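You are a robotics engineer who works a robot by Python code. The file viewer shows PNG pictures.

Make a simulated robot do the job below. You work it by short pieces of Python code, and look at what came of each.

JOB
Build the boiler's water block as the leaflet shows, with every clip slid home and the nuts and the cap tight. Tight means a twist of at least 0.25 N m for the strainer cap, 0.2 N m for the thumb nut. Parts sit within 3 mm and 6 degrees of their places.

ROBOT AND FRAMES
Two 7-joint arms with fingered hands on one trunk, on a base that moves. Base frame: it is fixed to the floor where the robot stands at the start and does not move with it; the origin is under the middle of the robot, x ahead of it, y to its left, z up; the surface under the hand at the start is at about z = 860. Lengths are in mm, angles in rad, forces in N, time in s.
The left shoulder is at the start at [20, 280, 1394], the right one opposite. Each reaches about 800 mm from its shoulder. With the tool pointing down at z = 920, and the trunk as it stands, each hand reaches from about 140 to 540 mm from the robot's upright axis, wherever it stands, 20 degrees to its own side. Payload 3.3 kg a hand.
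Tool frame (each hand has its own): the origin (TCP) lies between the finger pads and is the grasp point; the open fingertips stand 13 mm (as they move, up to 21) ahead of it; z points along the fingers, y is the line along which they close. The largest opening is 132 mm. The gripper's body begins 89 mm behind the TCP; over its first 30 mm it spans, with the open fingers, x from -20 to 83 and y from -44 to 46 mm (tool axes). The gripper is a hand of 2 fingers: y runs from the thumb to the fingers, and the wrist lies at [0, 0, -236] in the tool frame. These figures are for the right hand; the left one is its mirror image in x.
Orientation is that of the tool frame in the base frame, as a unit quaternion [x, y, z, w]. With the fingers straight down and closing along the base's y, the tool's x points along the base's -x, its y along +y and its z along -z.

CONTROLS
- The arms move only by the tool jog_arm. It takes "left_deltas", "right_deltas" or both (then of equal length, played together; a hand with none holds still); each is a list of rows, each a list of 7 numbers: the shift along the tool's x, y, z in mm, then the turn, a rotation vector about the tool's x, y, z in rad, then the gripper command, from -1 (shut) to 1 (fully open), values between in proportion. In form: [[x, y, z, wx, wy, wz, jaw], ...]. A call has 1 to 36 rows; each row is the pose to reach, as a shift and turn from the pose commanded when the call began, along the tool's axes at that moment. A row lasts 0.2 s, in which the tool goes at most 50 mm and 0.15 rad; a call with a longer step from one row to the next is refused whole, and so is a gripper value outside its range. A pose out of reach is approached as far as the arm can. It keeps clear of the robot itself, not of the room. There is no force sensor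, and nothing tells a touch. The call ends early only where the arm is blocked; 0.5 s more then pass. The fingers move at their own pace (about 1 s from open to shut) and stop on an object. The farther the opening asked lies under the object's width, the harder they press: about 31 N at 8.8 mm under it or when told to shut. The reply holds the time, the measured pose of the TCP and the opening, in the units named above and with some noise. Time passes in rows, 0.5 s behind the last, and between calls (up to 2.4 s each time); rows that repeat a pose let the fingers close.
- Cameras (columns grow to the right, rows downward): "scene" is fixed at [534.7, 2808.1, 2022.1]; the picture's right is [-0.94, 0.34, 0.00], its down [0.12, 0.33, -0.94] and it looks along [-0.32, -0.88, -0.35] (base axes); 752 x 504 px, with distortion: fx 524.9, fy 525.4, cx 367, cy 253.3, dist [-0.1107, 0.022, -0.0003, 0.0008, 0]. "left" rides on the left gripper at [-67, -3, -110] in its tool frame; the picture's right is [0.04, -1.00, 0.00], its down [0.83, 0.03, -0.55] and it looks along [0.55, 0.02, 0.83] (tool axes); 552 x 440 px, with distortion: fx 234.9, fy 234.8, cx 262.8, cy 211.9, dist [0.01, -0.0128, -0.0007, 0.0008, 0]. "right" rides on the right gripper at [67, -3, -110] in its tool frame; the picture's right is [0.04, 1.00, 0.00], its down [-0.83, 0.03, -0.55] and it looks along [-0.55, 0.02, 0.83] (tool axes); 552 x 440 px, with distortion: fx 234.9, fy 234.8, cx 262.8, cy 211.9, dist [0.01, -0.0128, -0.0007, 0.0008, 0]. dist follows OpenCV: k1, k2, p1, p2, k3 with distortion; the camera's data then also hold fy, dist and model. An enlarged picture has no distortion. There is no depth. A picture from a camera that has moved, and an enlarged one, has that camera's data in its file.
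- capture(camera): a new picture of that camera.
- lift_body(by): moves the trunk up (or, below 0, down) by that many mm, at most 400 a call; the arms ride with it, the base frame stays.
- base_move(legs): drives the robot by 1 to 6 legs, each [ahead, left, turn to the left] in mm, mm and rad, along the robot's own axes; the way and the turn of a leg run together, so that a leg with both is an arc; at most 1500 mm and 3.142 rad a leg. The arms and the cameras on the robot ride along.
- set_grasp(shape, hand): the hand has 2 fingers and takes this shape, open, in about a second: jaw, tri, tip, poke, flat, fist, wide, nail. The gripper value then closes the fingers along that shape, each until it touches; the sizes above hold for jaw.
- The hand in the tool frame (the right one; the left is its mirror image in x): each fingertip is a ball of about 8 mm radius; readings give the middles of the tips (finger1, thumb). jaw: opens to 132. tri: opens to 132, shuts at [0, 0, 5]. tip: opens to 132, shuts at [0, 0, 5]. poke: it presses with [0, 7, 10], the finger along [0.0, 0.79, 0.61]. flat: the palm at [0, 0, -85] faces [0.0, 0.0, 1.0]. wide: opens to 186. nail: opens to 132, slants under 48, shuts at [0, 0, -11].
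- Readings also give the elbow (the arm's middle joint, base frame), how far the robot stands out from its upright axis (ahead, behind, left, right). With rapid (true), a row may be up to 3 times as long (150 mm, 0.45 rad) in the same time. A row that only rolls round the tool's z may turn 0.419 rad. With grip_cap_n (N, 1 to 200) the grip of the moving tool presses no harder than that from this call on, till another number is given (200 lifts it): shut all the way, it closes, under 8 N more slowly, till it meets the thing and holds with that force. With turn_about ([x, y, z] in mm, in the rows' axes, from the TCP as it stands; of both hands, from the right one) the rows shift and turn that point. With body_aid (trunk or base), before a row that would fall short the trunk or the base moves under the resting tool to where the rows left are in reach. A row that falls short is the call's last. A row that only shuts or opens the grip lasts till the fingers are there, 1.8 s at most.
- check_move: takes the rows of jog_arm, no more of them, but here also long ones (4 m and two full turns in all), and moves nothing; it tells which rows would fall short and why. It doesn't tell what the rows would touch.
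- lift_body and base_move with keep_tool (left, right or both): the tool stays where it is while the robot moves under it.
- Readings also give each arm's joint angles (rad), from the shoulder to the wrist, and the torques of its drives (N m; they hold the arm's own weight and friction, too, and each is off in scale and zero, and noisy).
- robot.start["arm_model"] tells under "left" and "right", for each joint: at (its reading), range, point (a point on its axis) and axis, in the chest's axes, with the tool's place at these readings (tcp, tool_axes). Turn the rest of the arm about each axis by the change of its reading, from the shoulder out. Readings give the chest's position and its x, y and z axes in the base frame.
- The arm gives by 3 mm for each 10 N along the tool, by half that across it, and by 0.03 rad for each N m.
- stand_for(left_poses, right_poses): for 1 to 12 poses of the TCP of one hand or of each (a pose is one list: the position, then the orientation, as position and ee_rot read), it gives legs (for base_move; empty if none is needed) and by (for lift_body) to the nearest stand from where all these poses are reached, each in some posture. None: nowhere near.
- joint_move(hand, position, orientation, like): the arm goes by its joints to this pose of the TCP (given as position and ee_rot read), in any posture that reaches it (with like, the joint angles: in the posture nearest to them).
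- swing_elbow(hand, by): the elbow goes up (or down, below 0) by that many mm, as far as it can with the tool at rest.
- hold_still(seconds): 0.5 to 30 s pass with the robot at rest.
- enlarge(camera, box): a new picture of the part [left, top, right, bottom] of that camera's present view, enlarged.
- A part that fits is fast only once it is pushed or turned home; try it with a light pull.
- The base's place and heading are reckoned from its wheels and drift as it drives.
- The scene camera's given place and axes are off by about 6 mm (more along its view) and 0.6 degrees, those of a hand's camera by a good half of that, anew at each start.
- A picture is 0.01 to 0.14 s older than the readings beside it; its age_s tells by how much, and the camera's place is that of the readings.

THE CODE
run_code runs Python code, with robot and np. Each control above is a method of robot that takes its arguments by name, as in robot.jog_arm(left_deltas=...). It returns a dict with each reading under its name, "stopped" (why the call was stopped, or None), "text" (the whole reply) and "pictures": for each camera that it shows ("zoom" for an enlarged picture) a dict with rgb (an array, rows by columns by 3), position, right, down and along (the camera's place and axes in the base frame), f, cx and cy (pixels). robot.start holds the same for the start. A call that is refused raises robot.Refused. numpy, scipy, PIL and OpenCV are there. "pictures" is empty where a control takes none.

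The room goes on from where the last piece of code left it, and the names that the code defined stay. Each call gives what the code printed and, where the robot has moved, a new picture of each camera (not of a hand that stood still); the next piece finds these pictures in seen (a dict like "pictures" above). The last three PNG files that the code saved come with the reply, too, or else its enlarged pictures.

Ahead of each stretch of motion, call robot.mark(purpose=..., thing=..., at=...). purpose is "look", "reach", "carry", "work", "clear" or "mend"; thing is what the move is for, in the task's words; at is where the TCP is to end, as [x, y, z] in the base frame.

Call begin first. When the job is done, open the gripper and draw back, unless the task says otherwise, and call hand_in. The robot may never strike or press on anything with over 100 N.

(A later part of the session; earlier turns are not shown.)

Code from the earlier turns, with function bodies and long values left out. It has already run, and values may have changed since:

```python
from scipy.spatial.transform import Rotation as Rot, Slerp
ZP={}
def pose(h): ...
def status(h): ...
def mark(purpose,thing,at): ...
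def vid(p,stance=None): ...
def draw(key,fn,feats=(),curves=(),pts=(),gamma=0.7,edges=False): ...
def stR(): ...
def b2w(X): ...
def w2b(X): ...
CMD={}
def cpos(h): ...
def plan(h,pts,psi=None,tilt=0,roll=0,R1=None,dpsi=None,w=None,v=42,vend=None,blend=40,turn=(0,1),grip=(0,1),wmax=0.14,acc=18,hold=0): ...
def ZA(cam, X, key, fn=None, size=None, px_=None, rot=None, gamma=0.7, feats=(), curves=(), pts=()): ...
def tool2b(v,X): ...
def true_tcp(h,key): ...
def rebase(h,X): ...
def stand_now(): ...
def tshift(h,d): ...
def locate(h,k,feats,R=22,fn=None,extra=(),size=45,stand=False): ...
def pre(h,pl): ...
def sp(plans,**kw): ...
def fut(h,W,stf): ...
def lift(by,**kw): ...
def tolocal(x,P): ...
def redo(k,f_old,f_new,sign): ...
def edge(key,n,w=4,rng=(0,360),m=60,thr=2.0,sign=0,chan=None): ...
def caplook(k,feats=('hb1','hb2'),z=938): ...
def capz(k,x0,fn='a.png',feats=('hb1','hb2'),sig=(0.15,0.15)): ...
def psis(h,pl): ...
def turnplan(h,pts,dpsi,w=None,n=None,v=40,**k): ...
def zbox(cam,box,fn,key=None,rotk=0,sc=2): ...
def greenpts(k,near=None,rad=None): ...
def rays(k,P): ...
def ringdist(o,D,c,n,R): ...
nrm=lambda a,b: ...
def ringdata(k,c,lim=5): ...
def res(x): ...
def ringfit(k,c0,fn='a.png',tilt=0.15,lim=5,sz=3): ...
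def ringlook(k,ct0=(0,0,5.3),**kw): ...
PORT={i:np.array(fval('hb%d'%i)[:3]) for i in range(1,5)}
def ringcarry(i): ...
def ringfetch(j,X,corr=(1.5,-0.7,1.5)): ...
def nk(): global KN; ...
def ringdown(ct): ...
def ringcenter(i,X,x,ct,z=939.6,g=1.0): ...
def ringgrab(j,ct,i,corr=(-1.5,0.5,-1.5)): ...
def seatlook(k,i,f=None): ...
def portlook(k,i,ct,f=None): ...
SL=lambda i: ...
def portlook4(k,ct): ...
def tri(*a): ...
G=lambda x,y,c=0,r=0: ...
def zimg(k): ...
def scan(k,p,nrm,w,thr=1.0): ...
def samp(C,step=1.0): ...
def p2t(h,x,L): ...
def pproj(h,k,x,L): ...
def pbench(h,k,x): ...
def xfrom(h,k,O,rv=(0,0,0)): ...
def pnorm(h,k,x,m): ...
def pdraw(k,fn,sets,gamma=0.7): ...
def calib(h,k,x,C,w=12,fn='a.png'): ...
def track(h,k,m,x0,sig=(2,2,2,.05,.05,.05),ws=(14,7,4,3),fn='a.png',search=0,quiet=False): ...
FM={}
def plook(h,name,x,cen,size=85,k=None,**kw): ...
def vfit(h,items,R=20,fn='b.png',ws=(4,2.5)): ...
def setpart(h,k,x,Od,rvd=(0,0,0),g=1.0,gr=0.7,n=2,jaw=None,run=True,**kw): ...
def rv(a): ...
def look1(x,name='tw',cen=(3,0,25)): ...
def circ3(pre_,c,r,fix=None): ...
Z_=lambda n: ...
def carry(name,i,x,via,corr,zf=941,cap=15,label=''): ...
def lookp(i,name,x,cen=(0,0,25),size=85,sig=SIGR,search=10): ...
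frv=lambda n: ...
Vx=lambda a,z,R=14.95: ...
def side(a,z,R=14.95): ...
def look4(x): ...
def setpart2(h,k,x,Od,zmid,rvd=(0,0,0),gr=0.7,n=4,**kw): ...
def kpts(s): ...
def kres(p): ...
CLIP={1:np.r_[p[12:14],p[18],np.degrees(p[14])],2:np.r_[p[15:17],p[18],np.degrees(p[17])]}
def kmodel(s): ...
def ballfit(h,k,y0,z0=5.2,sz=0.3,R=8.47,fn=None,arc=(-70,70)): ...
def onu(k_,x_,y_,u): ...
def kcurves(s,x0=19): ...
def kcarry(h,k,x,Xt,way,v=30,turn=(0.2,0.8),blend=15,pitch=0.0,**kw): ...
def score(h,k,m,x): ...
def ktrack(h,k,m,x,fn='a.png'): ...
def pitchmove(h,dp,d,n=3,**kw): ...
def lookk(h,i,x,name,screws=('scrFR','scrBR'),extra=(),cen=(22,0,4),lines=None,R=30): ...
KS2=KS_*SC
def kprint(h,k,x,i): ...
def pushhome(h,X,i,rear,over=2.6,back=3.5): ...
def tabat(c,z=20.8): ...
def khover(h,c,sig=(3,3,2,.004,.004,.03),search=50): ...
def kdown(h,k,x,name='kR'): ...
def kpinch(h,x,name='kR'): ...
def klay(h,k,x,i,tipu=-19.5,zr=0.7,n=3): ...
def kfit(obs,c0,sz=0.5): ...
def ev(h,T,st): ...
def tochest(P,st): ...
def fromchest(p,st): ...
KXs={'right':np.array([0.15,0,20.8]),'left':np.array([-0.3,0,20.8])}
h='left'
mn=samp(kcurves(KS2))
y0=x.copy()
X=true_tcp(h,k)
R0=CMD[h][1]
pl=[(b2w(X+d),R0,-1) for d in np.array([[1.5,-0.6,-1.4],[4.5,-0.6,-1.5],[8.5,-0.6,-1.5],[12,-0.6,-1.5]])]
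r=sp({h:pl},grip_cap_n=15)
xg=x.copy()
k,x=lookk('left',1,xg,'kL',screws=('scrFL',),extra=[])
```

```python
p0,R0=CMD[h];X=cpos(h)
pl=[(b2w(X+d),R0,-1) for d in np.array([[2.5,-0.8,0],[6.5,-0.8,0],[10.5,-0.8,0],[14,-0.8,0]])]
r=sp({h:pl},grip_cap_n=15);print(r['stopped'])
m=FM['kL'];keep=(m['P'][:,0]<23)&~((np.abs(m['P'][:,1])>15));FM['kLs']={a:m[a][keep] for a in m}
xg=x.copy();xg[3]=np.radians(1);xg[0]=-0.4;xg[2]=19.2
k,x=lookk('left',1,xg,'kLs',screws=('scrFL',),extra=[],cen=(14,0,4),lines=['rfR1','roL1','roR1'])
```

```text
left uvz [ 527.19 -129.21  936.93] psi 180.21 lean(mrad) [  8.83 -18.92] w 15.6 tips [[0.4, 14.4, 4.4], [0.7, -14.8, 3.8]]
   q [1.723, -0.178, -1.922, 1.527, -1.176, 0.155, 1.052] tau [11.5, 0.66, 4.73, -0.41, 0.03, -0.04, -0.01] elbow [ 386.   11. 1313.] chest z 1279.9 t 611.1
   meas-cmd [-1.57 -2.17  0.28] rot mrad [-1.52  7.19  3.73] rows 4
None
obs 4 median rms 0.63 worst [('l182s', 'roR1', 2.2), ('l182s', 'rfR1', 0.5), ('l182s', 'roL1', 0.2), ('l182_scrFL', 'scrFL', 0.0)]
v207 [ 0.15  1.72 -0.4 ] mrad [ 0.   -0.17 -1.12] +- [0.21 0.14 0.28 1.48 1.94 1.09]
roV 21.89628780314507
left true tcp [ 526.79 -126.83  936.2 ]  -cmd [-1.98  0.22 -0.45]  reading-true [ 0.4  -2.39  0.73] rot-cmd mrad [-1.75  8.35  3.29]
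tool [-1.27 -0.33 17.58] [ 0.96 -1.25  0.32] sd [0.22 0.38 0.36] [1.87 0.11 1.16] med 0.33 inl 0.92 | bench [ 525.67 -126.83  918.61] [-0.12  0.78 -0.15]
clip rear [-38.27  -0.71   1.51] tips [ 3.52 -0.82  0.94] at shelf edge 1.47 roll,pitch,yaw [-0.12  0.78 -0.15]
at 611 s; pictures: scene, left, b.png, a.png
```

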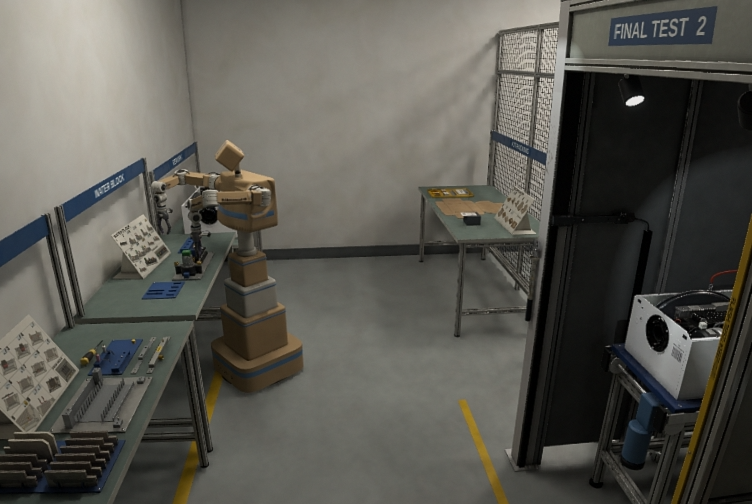

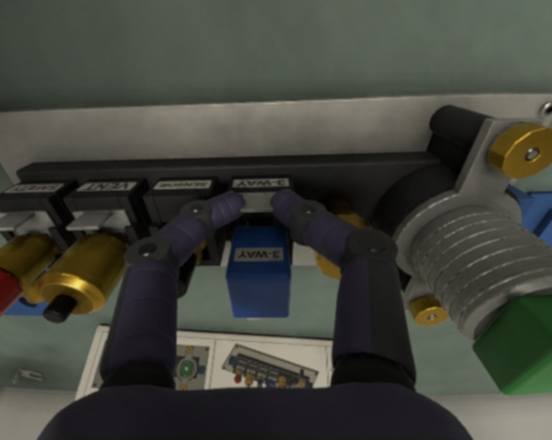

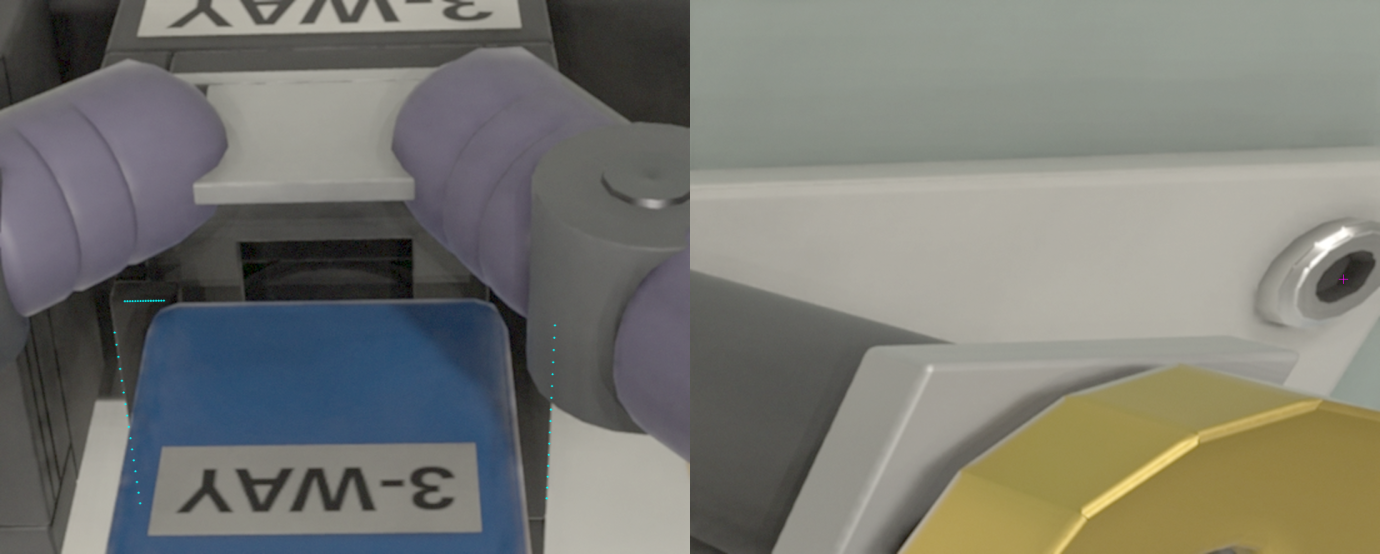

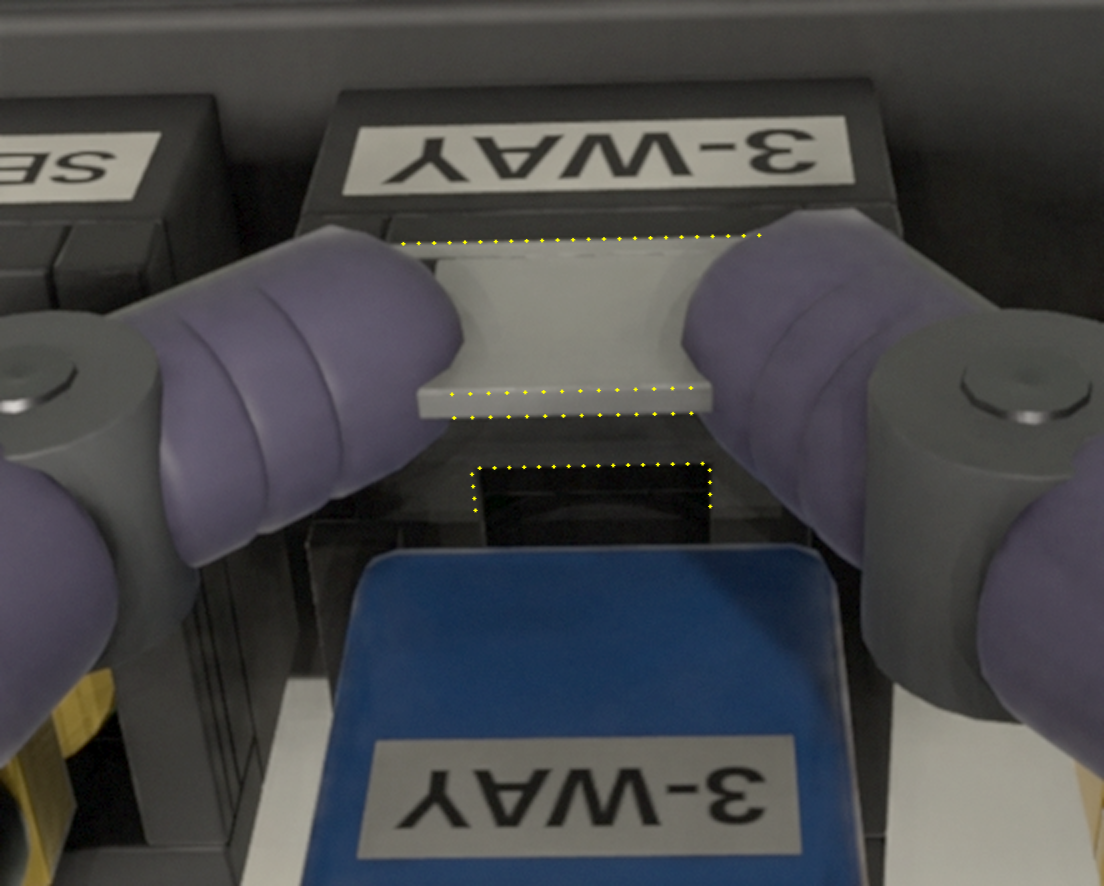

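```python
X=true_tcp(h,k);mark('work','clip of port 1 (3-way valve): push home',[530,PORT[1][1],933.8])
r=pushhome(h,X,1,-38.3);print(r['stopped'])
kk='l%d'%nk()
X=locate(h,kk,['stF'],R=30,fn='b.png')
ZA(h,PORT[1]+[-20,0,12],kk+'s',size=80,rot=False);draw(kk+'s','a.png',feats=['rfL1','rfR1','roL1','roR1'],gamma=0.5)
zbox('scene',[170,236,214,276],'c.png',sc=1)
```

```text
left true tcp [ 526.79 -126.83  936.2 ]  -cmd [-1.98  0.22 -0.45]  reading-true [ 0.4  -2.39  0.73] rot-cmd mrad [-1.75  8.35  3.29]
left uvz [ 530.8  -128.36  935.33] psi 180.09 lean(mrad) [  2.87 -19.79] w 0.0 tips [[0.0, 5.2, 5.3], [-0.8, -5.9, 3.9]]
   q [1.716, -0.192, -1.929, 1.485, -1.178, 0.169, 1.025] tau [14.12, 0.82, 5.22, -3.21, 1.08, -1.63, -0.04] elbow [ 387.    9. 1310.] chest z 1278.6 t 615.4
   meas-cmd [-1.19 -2.23  1.53] rot mrad [-2.35 13.11  1.69] rows 8
None
obs 1 median rms 0.72 worst [('l183_stF', 'stF', 0.3)]
v208 [0.34 0.17 0.51] mrad [ 0.22  0.04 -0.23] +- [0.39 0.47 0.52 1.89 1.99 1.92]
left true tcp [ 530.63 -127.07  934.49]  -cmd [-1.36 -0.95  0.69]  reading-true [ 0.17 -1.28  0.84] rot-cmd mrad [-1.46 11.94  2.89]
at 615 s; pictures: scene, left, b.png, a.png, c.png
```

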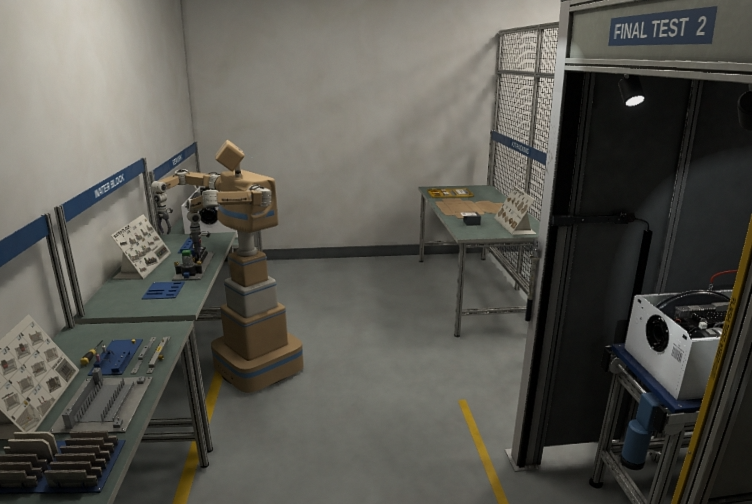

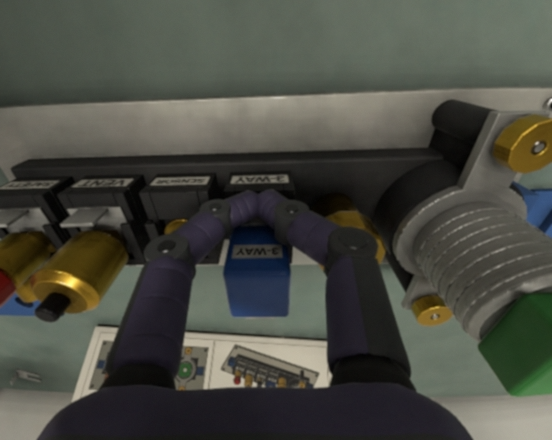

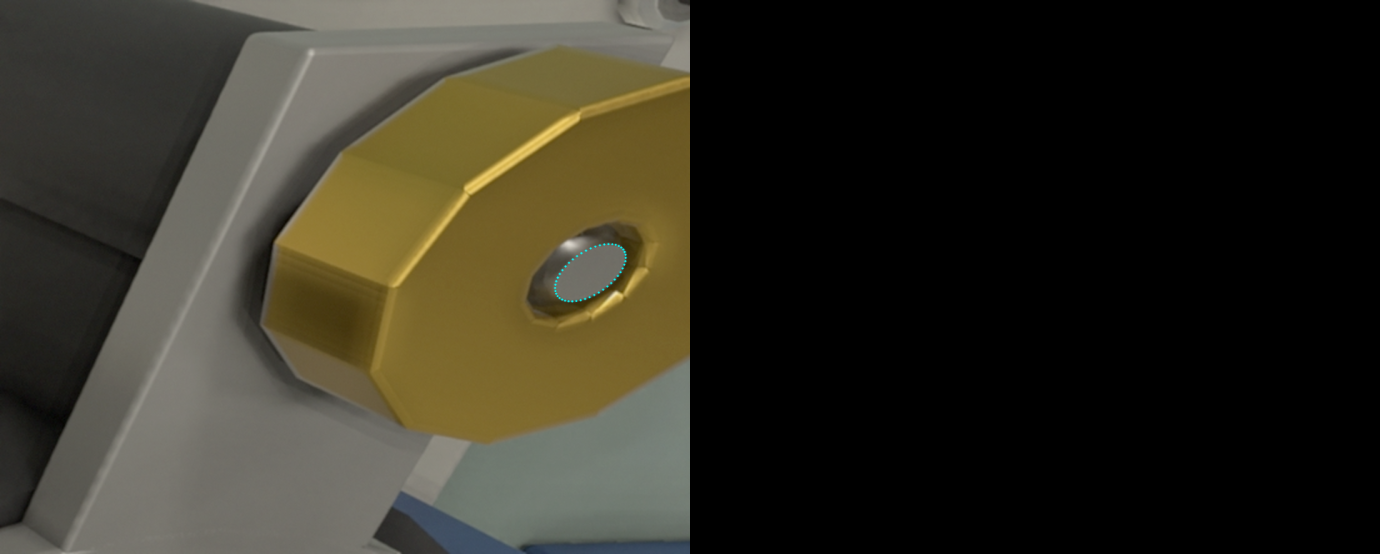

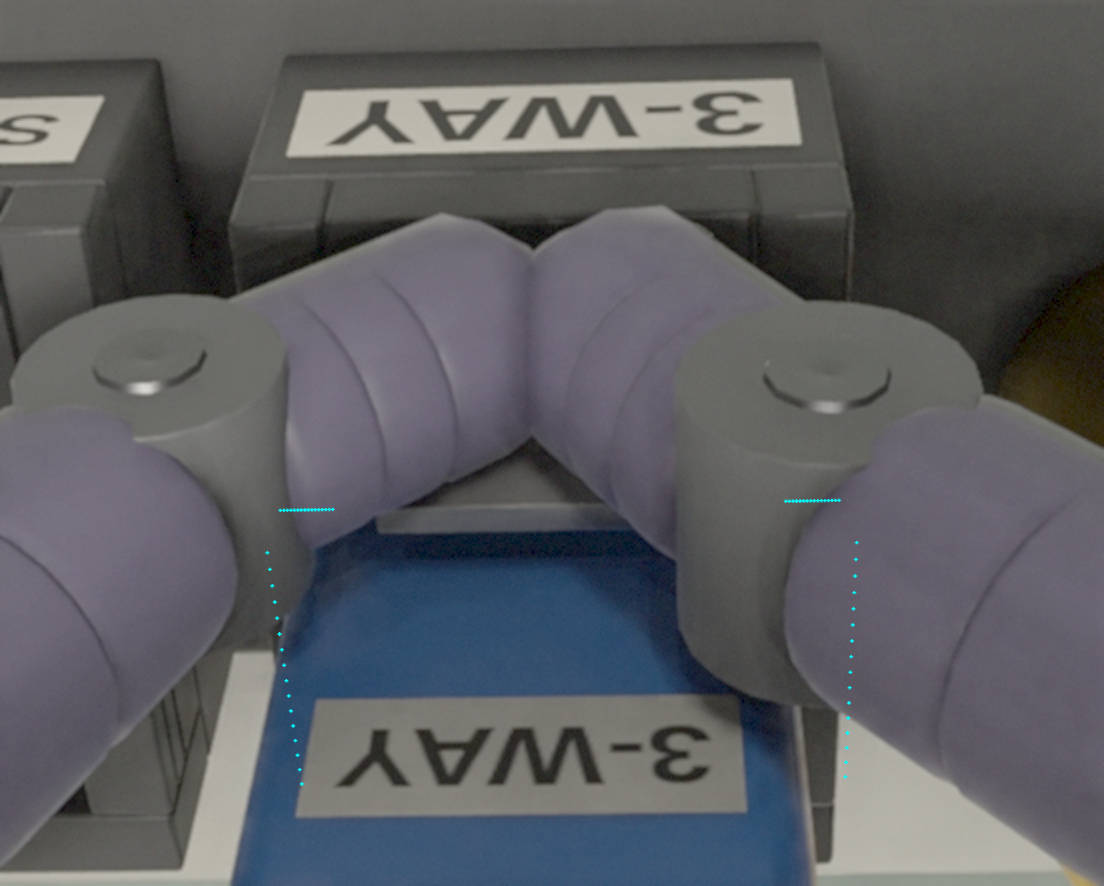

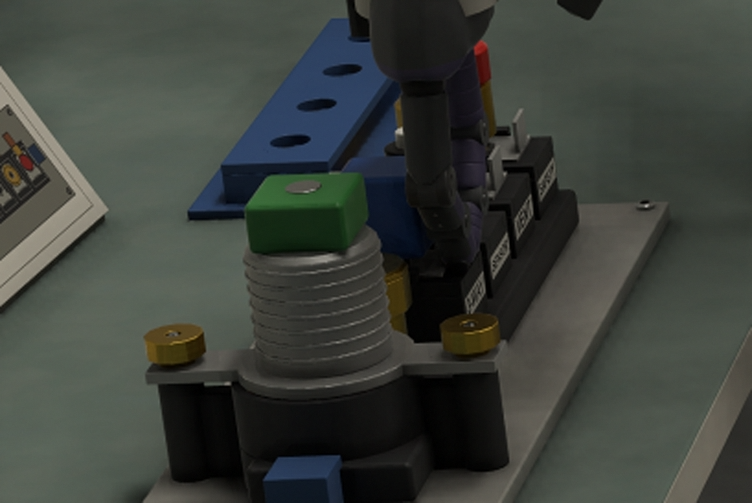

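```python
rebase('left',[531.9,-126.2,934])
Pk=[372,70,962];mark('clear','clip of port 1 (3-way valve)',Pk)
pl=plan('left',[[508,-126,937],[452,-95,950],[405,-20,958],Pk],psi=135,w=90,v=42,blend=22,turn=(0.35,1),grip=(0.35,0.95));print([np.round(w2b(p[0])).tolist() for p in pl],[round(float(p[2]),2) for p in pl])
r=sp({'left':pl},grip_cap_n=15);print(r['stopped'])
h='right';KX=KXs[h];T=tabat(CLIP[4])+[0,0,4.5];mark('reach','clip at the back right',T)
pl=plan(h,[T+[-9,4,22],T],psi=243.0,w=32,v=36,blend=15,turn=(0,0.7));print([np.round(w2b(p[0])).tolist() for p in pl])
r=sp({h:pl},grip_cap_n=15);print(r['stopped'])
k,x=khover(h,CLIP[4])
```

```text
[[524.0, -126.0, 935.0], [502.0, -121.0, 939.0], [470.0, -105.0, 946.0], [443.0, -81.0, 951.0], [428.0, -56.0, 954.0], [412.0, -32.0, 957.0], [400.0, -5.0, 959.0], [390.0, 22.0, 960.0], [380.0, 48.0, 961.0], [374.0, 65.0, 962.0], [372.0, 70.0, 962.0]] [-0.98, -0.98, -0.98, -0.91, -0.67, -0.43, -0.19, 0.05, 0.28, 0.36, 0.36]
left uvz [374.    69.38 963.8 ] psi 135.08 lean(mrad) [-3.42 -5.32] w 88.8 tips [[0.2, 51.8, 7.1], [0.3, -52.7, 5.0]]
   q [1.911, 0.623, -2.094, 2.114, -1.157, 0.073, -0.016] tau [11.83, -1.66, 4.57, 0.29, -0.14, -0.12, 0.03] elbow [ 212.  167. 1350.] chest z 1279.5 t 618.1
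   meas-cmd [ 2.   -0.62  1.8 ] rot mrad [-5.32  3.42  1.4 ] rows 11
None
[[841.0, -521.0, 958.0], [858.0, -536.0, 949.0], [882.0, -558.0, 935.0], [905.0, -579.0, 922.0], [928.0, -601.0, 908.0], [941.0, -610.0, 890.0], [945.0, -611.0, 882.0]]
right uvz [ 945.63 -614.42  883.42] psi 243.09 lean(mrad) [-11.27   1.03] w 31.4 tips [[0.2, 23.6, 5.2], [0.6, -23.5, 4.8]]
   q [1.485, 0.99, -2.094, 0.66, -1.134, 0.433, -0.654] tau [11.33, 2.05, 1.5, -1.93, -0.04, 0.05, -0.02] elbow [ 744. -612. 1250.] chest z 1282.0 t 619.7
   meas-cmd [ 1.06 -3.05  1.32] rot mrad [ 1.04 11.27  1.51] rows 7
None
tool [-1.33  1.35 25.68] [ 0.57 -0.06  0.36] sd [0.07 0.02 0.12] [0.12 0.11 0.06] med 0.65 inl 0.84 | bench [ 944.72 -612.37  856.26] [-0.03  0.12 62.54]
at 620 s; pictures: scene, right, left, a.png
```

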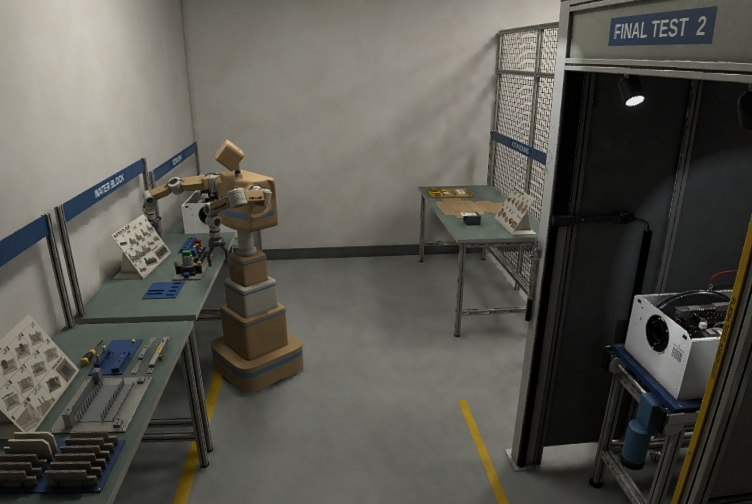

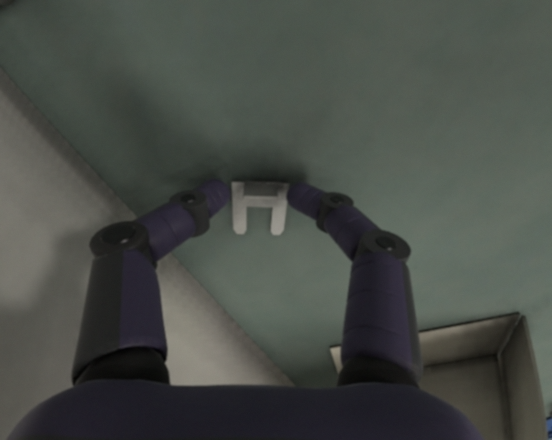

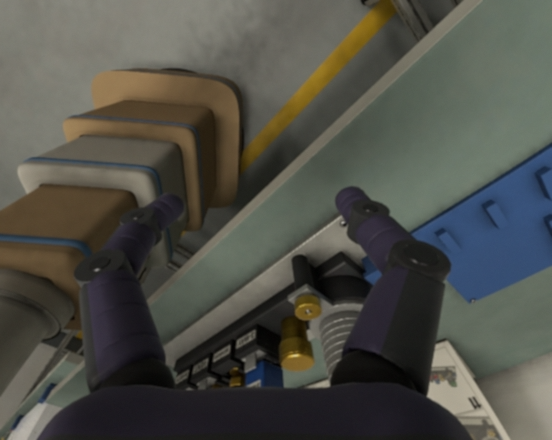

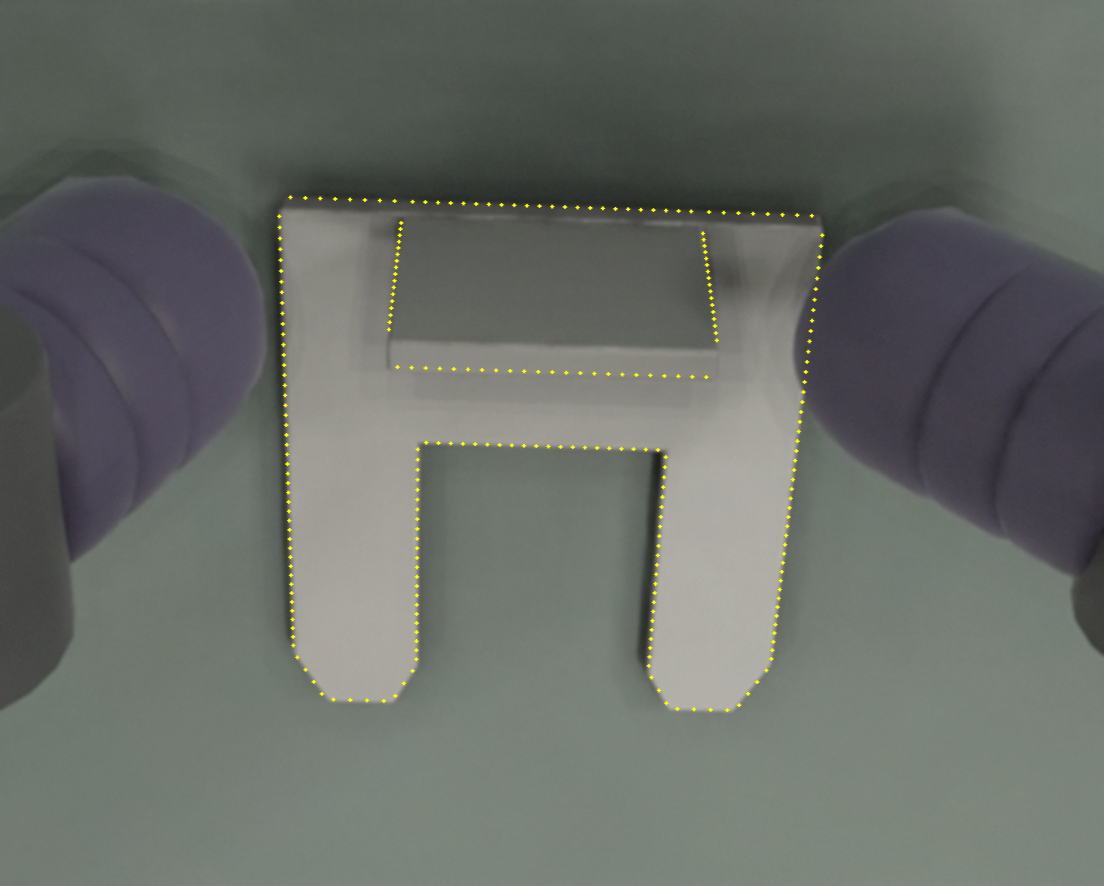

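```python
k,x=kdown(h,k,x,name='kR')
```

```text
right uvz [ 944.83 -611.32  877.22] psi 243.09 lean(mrad) [-5.63  0.52] w 28.3 tips [[-0.1, 21.5, 5.2], [0.0, -21.8, 4.0]]
   q [1.47, 0.986, -2.084, 0.667, -1.121, 0.424, -0.641] tau [10.99, 2.03, 1.65, -1.94, -0.19, -0.01, 0.0] elbow [ 742. -614. 1249.] chest z 1282.0 t 621.1
   meas-cmd [-0.23  0.97  0.18] rot mrad [0.52 5.63 1.51] rows 2
tool [ 1.28  1.36 19.16] [0.44 0.   0.56] sd [0.1  0.08 0.15] [0.19 0.08 0.15] med 0.49 inl 0.95 | bench [ 941.85 -612.34  857.75] [-0.12  0.05 62.34]
at 621 s; pictures: scene, right, a.png
```

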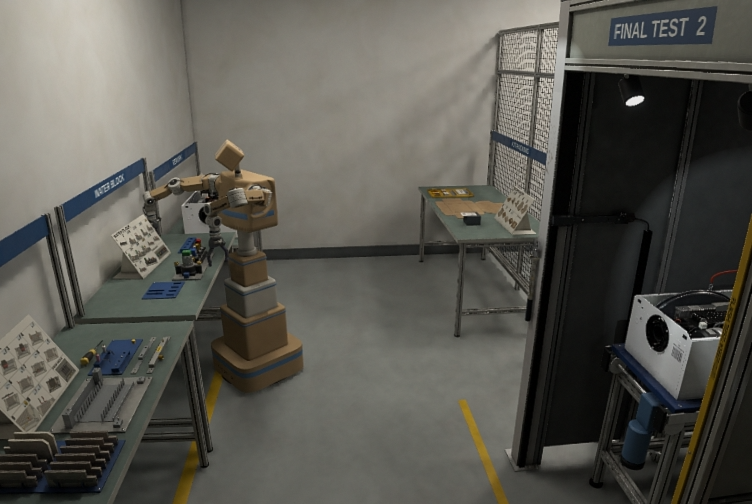

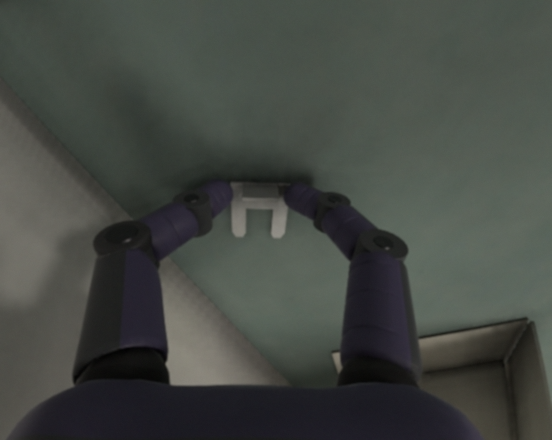

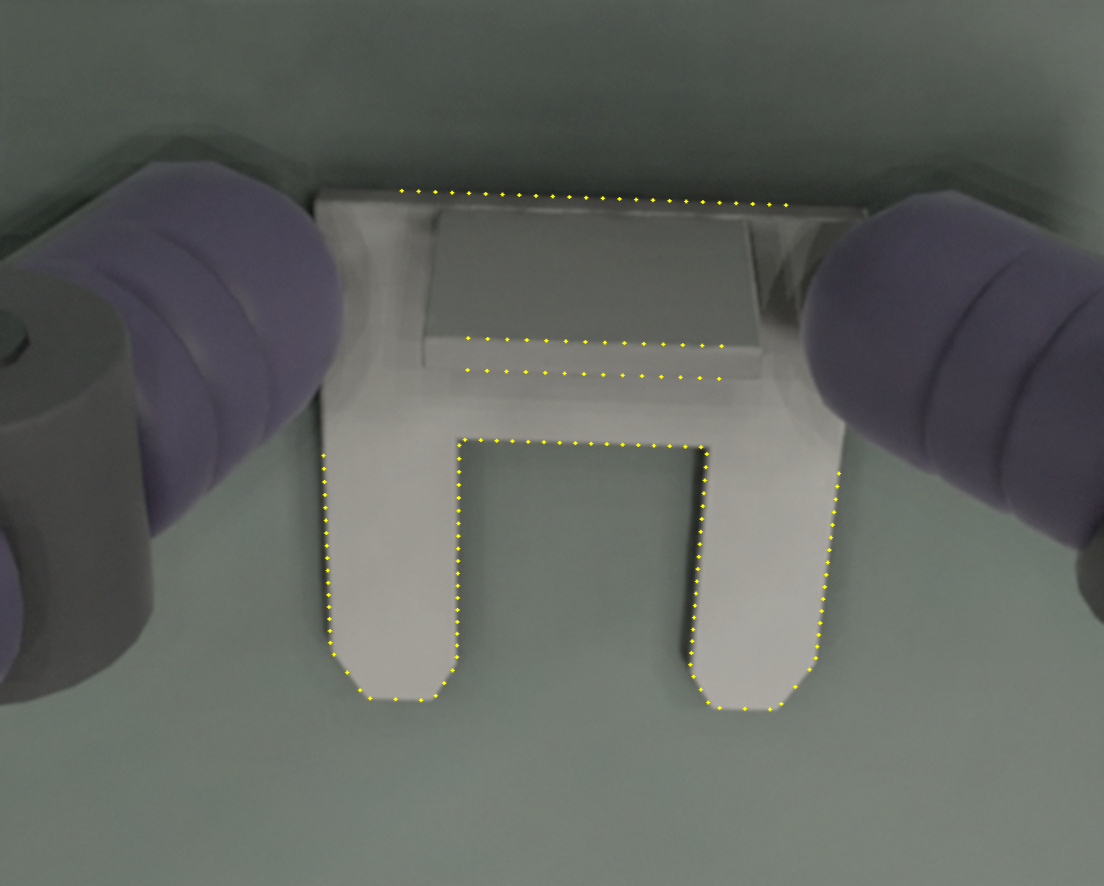

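```python
T=tshift(h,[0.3,1.1,-0.7]);r=sp({h:[(b2w(T),CMD[h][1],-1)]},grip_cap_n=15)
k='r%dp'%nk();y=np.r_[0.6,0.3,19.3,x[3:]];p,Rm=pose(h);ZA(h,w2b(p+Rm.apply(p2t(h,y,(14,0,6))[0])),k,size=75,rot=False)
x=ktrack(h,k,FM['kR'],y,fn='c.png')
st=stand_now();print(st)
for zc in(1330,1345,1360):
    sth=(*st[:3],zc);print(zc,fut('right',[[780,-490,955+zc-1281,230],[660,-395,1020,210],[590,-310,1020,198],[530,-235,1018,188],[490,-192,1000,181],[482,-182,965,180],[488,-180,947,180],[500,-180,938,180],[533,-180,934,180]],sth))
```

```text
right uvz [ 943.19 -611.8   879.52] psi 242.94 lean(mrad) [-4.35 -1.01] w 17.1 tips [[-0.2, 18.2, 5.4], [0.0, -15.6, 5.0]]
   q [1.477, 1.005, -2.068, 0.705, -1.127, 0.396, -0.632] tau [10.1, 1.21, 1.41, -2.21, -0.03, 0.14, -0.07] elbow [ 742. -617. 1249.] chest z 1282.0 t 621.8
   meas-cmd [-0.75  0.26  1.77] rot mrad [-1.02  4.35 -1.12] rows 1
tool [ 0.33  0.87 20.25] [-0.02  0.07  2.4 ] sd [0.1  0.1  0.17] [0.35 0.1  0.19] med 0.37 inl 0.92 | bench [ 941.52 -610.29  857.99] [ 0.14  0.46 60.49]
(np.float64(272.50259990063296), np.float64(-332.86203172401537), np.float64(38.018660218906156), 1282.0)
1330 True
1345 True
1360 True
at 622 s; pictures: scene, right, c.png
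```

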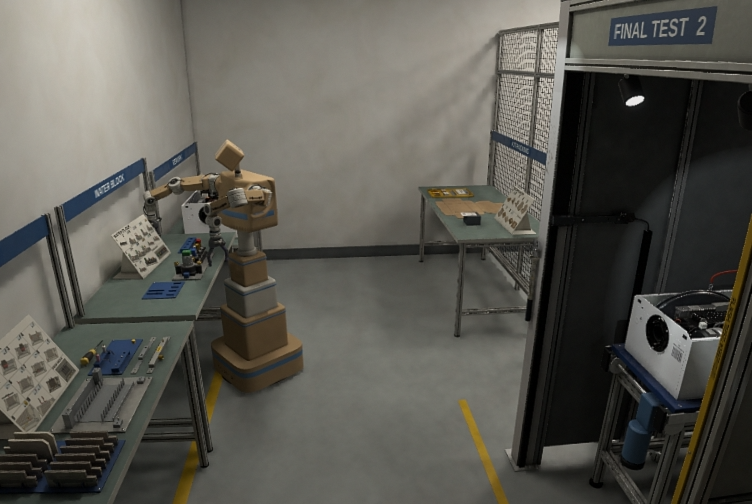

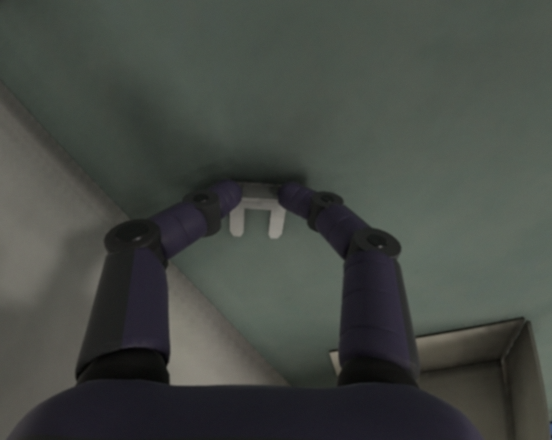

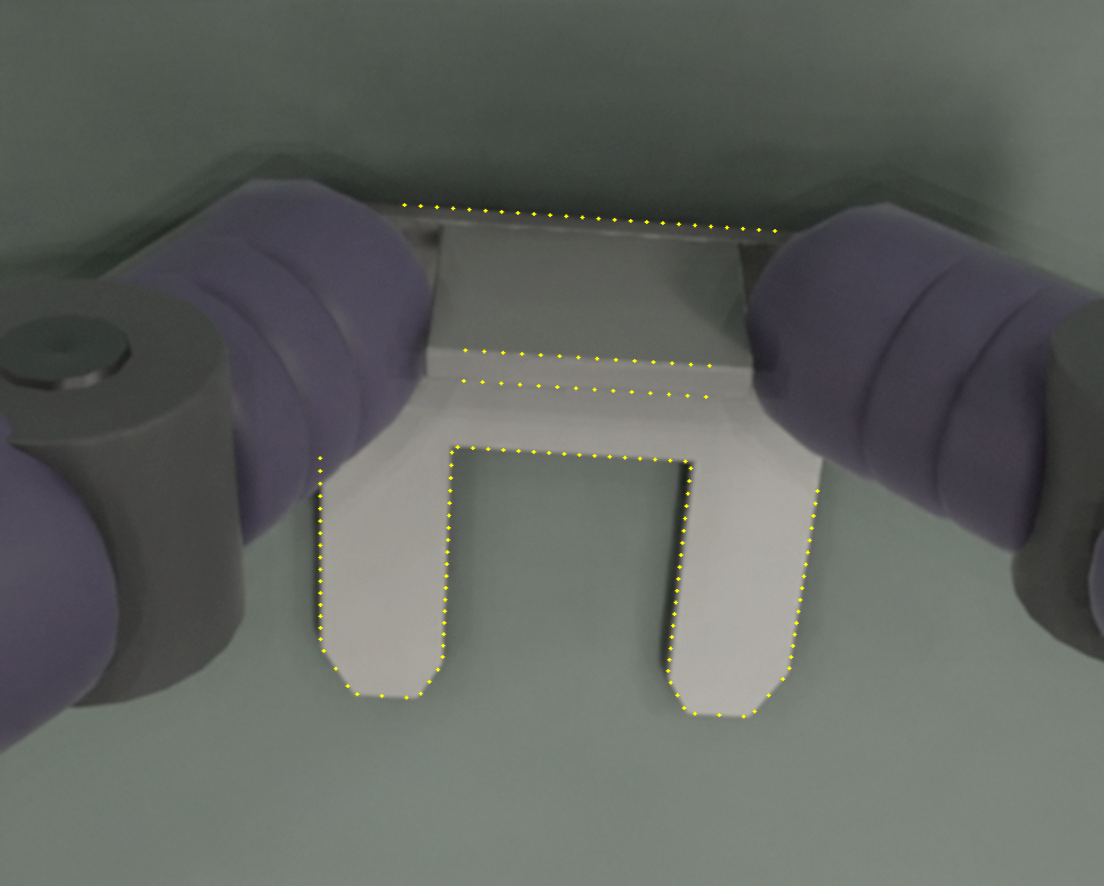

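```python
k='r%dp'%nk();p,Rm=pose(h);ZA(h,w2b(p+Rm.apply(p2t(h,x,(14,0,6))[0])),k,size=75,rot=False)
x=ktrack(h,k,FM['kR'],x,fn='c.png');status(h)
```

```text
tool [ 0.32  0.87 20.28] [-0.    0.04  2.39] sd [0.1  0.1  0.16] [0.34 0.1  0.18] med 0.35 inl 0.91 | bench [ 941.52 -610.27  857.96] [ 0.14  0.43 60.5 ]
right uvz [ 943.19 -611.8   879.52] psi 242.94 lean(mrad) [-4.35 -1.01] w 17.1 tips [[-0.2, 18.2, 5.4], [0.0, -15.6, 5.0]]
   q [1.477, 1.005, -2.068, 0.705, -1.127, 0.396, -0.632] tau [10.1, 1.21, 1.41, -2.21, -0.03, 0.14, -0.07] elbow [ 742. -617. 1249.] chest z 1282.0 t 621.8
at 622 s; pictures: c.png
```

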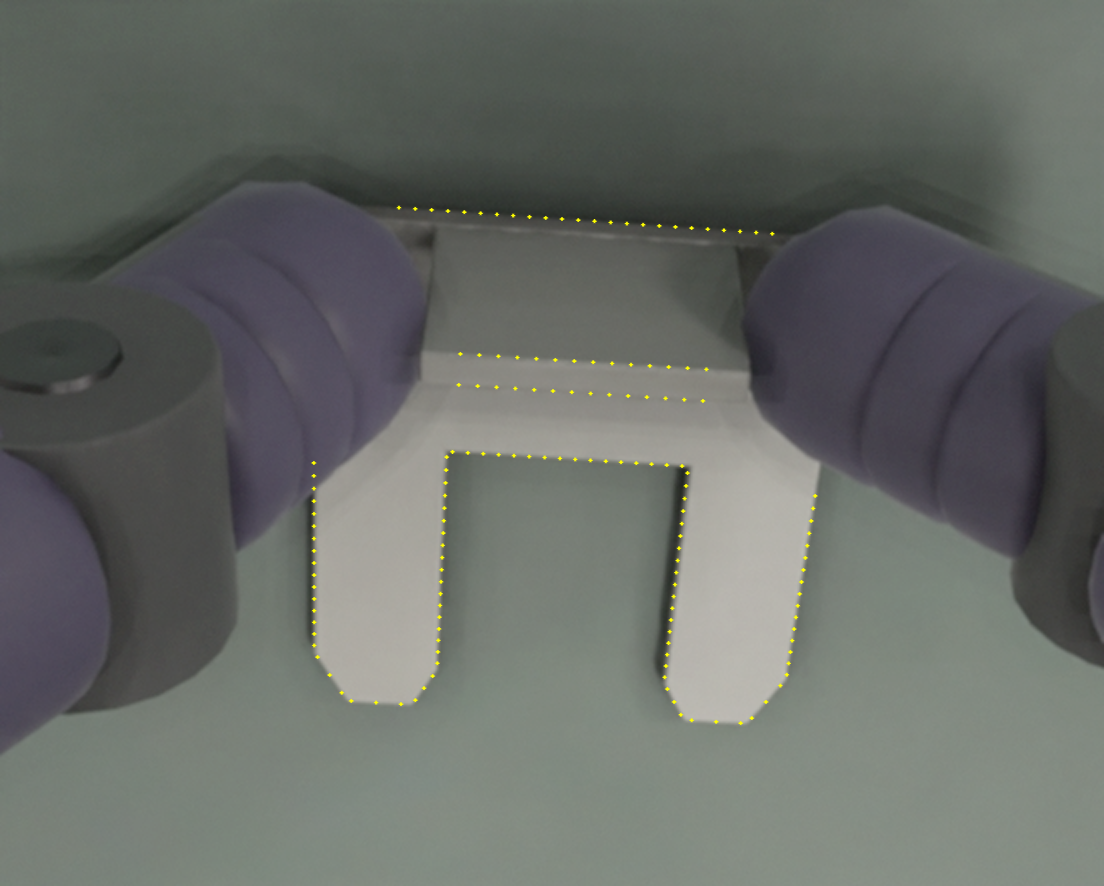

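```python
r=sp({h:[(CMD[h][0],CMD[h][1],-1)]},grip_cap_n=15)
k='r%dp'%nk();p,Rm=pose(h);ZA(h,w2b(p+Rm.apply(p2t(h,x,(14,0,6))[0])),k,size=75,rot=False)
x=ktrack(h,k,FM['kR'],x,fn='c.png');print(r['text'][:600])
```

```text
right uvz [ 943.59 -612.41  876.72] psi 242.98 lean(mrad) [-7.18 -0.76] w 16.6 tips [[0.3, 15.9, 5.6], [0.1, -13.7, 3.8]]
   q [1.475, 1.005, -2.068, 0.703, -1.126, 0.398, -0.634] tau [11.07, 1.4, 1.87, -1.67, -0.14, 0.09, -0.04] elbow [ 741. -615. 1247.] chest z 1282.0 t 622.5
   meas-cmd [-0.36 -0.36 -1.03] rot mrad [-0.76  7.18 -0.33] rows 1
tool [ 0.28  1.15 19.22] [1.04 0.22 1.12] sd [0.1  0.09 0.16] [0.33 0.09 0.17] med 0.42 inl 0.94 | bench [ 941.07 -611.12  858.58] [-0.91  0.04 61.72]
t: 622.5
left_position: [383.1, -25.3, 963.9]
left_ee_rot: [0.861, -0.509, -0.001, 0.002]
left_width: 89.7
left_shape: jaw
left_fingertips: [[0.2, 51.8, 7.1], [-0.1, -54.3, 4.9]]
left_joint angles: [1.908, 0.623, -2.094, 2.114, -1.155, 0.066, -0.014]
left_joint torques: [11.3, -0.75, 4.37, -0.02, -0.06, 0.05, -0.04]
left_elbow: [255.3, 115.4, 1349.5]
right_position: [736.5, -839.9, 876.6]
right_ee_rot: [-0.395, 0.918, 0.002, -0.003]
right_width: 16.6
right_shape: jaw
right_fingertips: [[0.3, 15.9, 5.6], [0.1, -13.7, 3.8]]
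right_joint angles: [1.475, 1.005, -2.068, 0.703, -1.126, 0.398, -0.634]
at 622 s; pictures: scene, c.png
```

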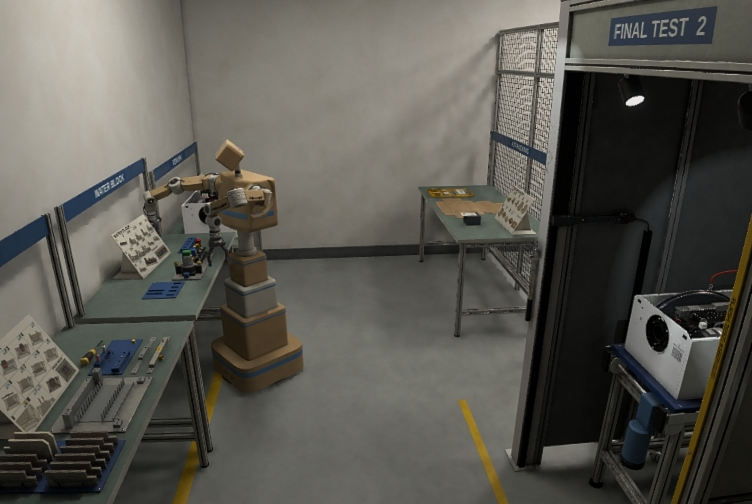

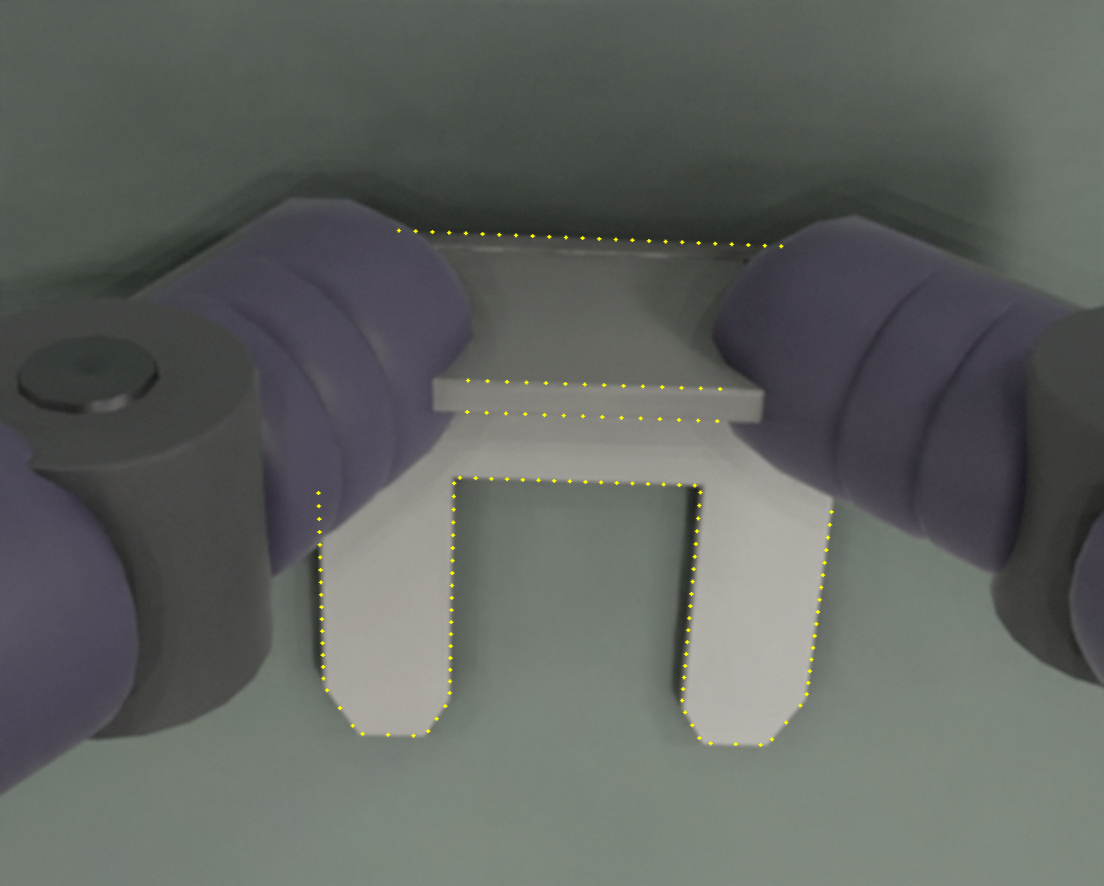

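```python
v2=PORT[2][1];mark('carry','clip for port 2 (pressure sensor)',[499,v2,944])
rebase(h,w2b(pose(h)[0]))
r=lift(58);print(r['stopped']);Xt=w2b(pose(h)[0]);print(Xt)
def kplan(h,k,x,Xt,way,v=30,turn=(0.2,0.8),blend=15,pitch=0.0):
    O,tl=pbench(h,k,x);Xv=tool2b(vid(ZP[k]),np.zeros(3))[0];rebase(h,Xt);R0=CMD[h][1]
    D=Rot.from_rotvec([0,pitch,0])*Rot.from_rotvec(tl).inv();off=D.apply(Xv-O);Mb=Rot.from_matrix(stR()[0]);R1=Mb.inv()*D*Mb*R0
    pl=plan(h,[np.array(w,float)+off for w in way],R1=R1,v=v,blend=blend,turn=turn);print(off.round(1),len(pl),np.round([w2b(p[0])-off for p in pl],0).tolist());return pl
pl=kplan(h,k,x,Xt,[[810,-525,975],[690,-425,1002],[590,-310,1002],[525,-228,1001],[488,v2-8,985],[484,v2,945],[488,v2,930],[498,v2,925]],v=36,turn=(0.1,0.8),blend=18,pitch=0.012)
print(pre(h,pl))
r=sp({h:pl},grip_cap_n=15);print(r['stopped'])
```

```text
left moved [-0.5 -1.8 56.2]
right moved [ 1.5  1.  58.2]
None
[ 944.71 -611.05  934.92]
[ 0.5 -1.5 19.2] 22 [[937.0, -605.0, 919.0], [917.0, -592.0, 928.0], [889.0, -575.0, 940.0], [861.0, -557.0, 953.0], [833.0, -539.0, 965.0], [805.0, -521.0, 976.0], [778.0, -499.0, 982.0], [752.0, -476.0, 988.0], [725.0, -454.0, 994.0], [698.0, -432.0, 1000.0], [674.0, -406.0, 1002.0], [651.0, -380.0, 1002.0], [628.0, -353.0, 1002.0], [604.0, -327.0, 1002.0], [582.0, -300.0, 1002.0], [560.0, -272.0, 1002.0], [538.0, -244.0, 1001.0], [515.0, -218.0, 997.0], [493.0, -193.0, 985.0], [485.0, -182.0, 954.0], [491.0, -180.0, 930.0], [498.0, -180.0, 925.0]]
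(True, array([ 497.09, -181.66,  940.49]))
right uvz [ 496.04 -182.7   943.99] psi 181.36 lean(mrad) [-7.48  8.96] w 16.6 tips [[0.3, 15.9, 5.6], [0.1, -13.7, 3.8]]
   q [1.607, -0.182, -1.997, 1.731, -1.129, -0.044, 2.539] tau [11.05, 0.38, 3.9, -0.38, -0.04, 0.18, -0.06] elbow [ 634. -305. 1340.] chest z 1337.3 t 629.3
   meas-cmd [-2.43 -1.21 -0.2 ] rot mrad [-2.98  3.84  1.46] rows 22
None
at 629 s; pictures: scene, right, left
```

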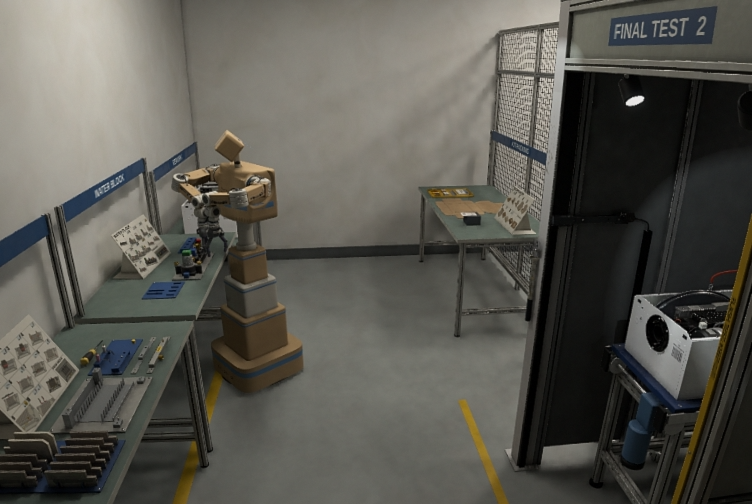

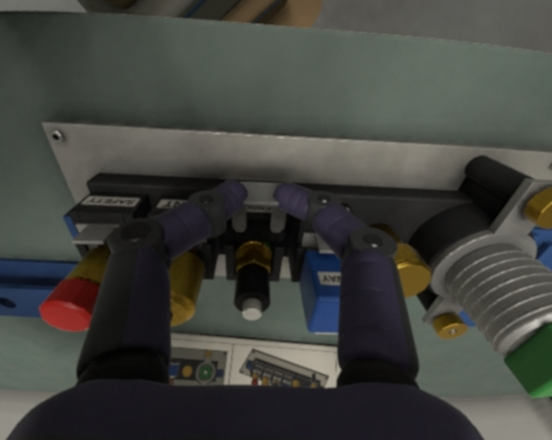

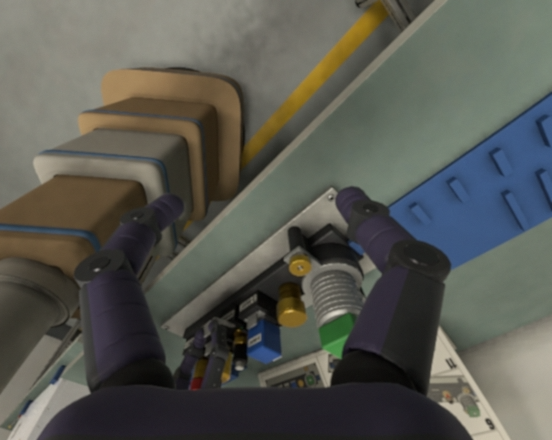

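```python
E2=[(PORT[2]+[-14,36,9],['rfR1']),(PORT[2]+[-14,-36,9],['rfL3'])]
k,x=lookk('right',2,x+[0.8,0,0,0,0.05,0],'kR',screws=('scrFR',),extra=E2)
```

```text
obs 7 median rms 1.03 worst [('r189_scrFR', 'scrFR', 2.1), ('r189e1', 'rfL3', 1.0), ('r189s', 'rfR2', 0.8), ('r189e0', 'rfR1', 0.7), ('r189s', 'roR2', 0.3)]
v213 [1.44 1.85 0.14] mrad [ 0.61 -0.55 -0.02] +- [0.24 0.08 0.2  1.39 1.9  1.16]
roV 21.860728010943085
right true tcp [ 496.24 -180.13  944.36]  -cmd [-2.22  1.36  0.17]  reading-true [-0.21 -2.57 -0.37] rot-cmd mrad [-1.8   2.32 -0.33]
tool [ 1.68  1.33 18.68] [1.3  7.73 0.62] sd [0.11 0.13 0.18] [0.33 0.09 0.21] med 0.5 inl 0.7 | bench [ 494.44 -178.64  925.7 ] [-0.79  8.02  0.68]
clip rear [-69.5    1.35   8.6 ] tips [-28.12   1.81   2.77] at shelf edge 3.83 roll,pitch,yaw [-0.79  8.02  0.68]
at 629 s; pictures: b.png, a.png
```

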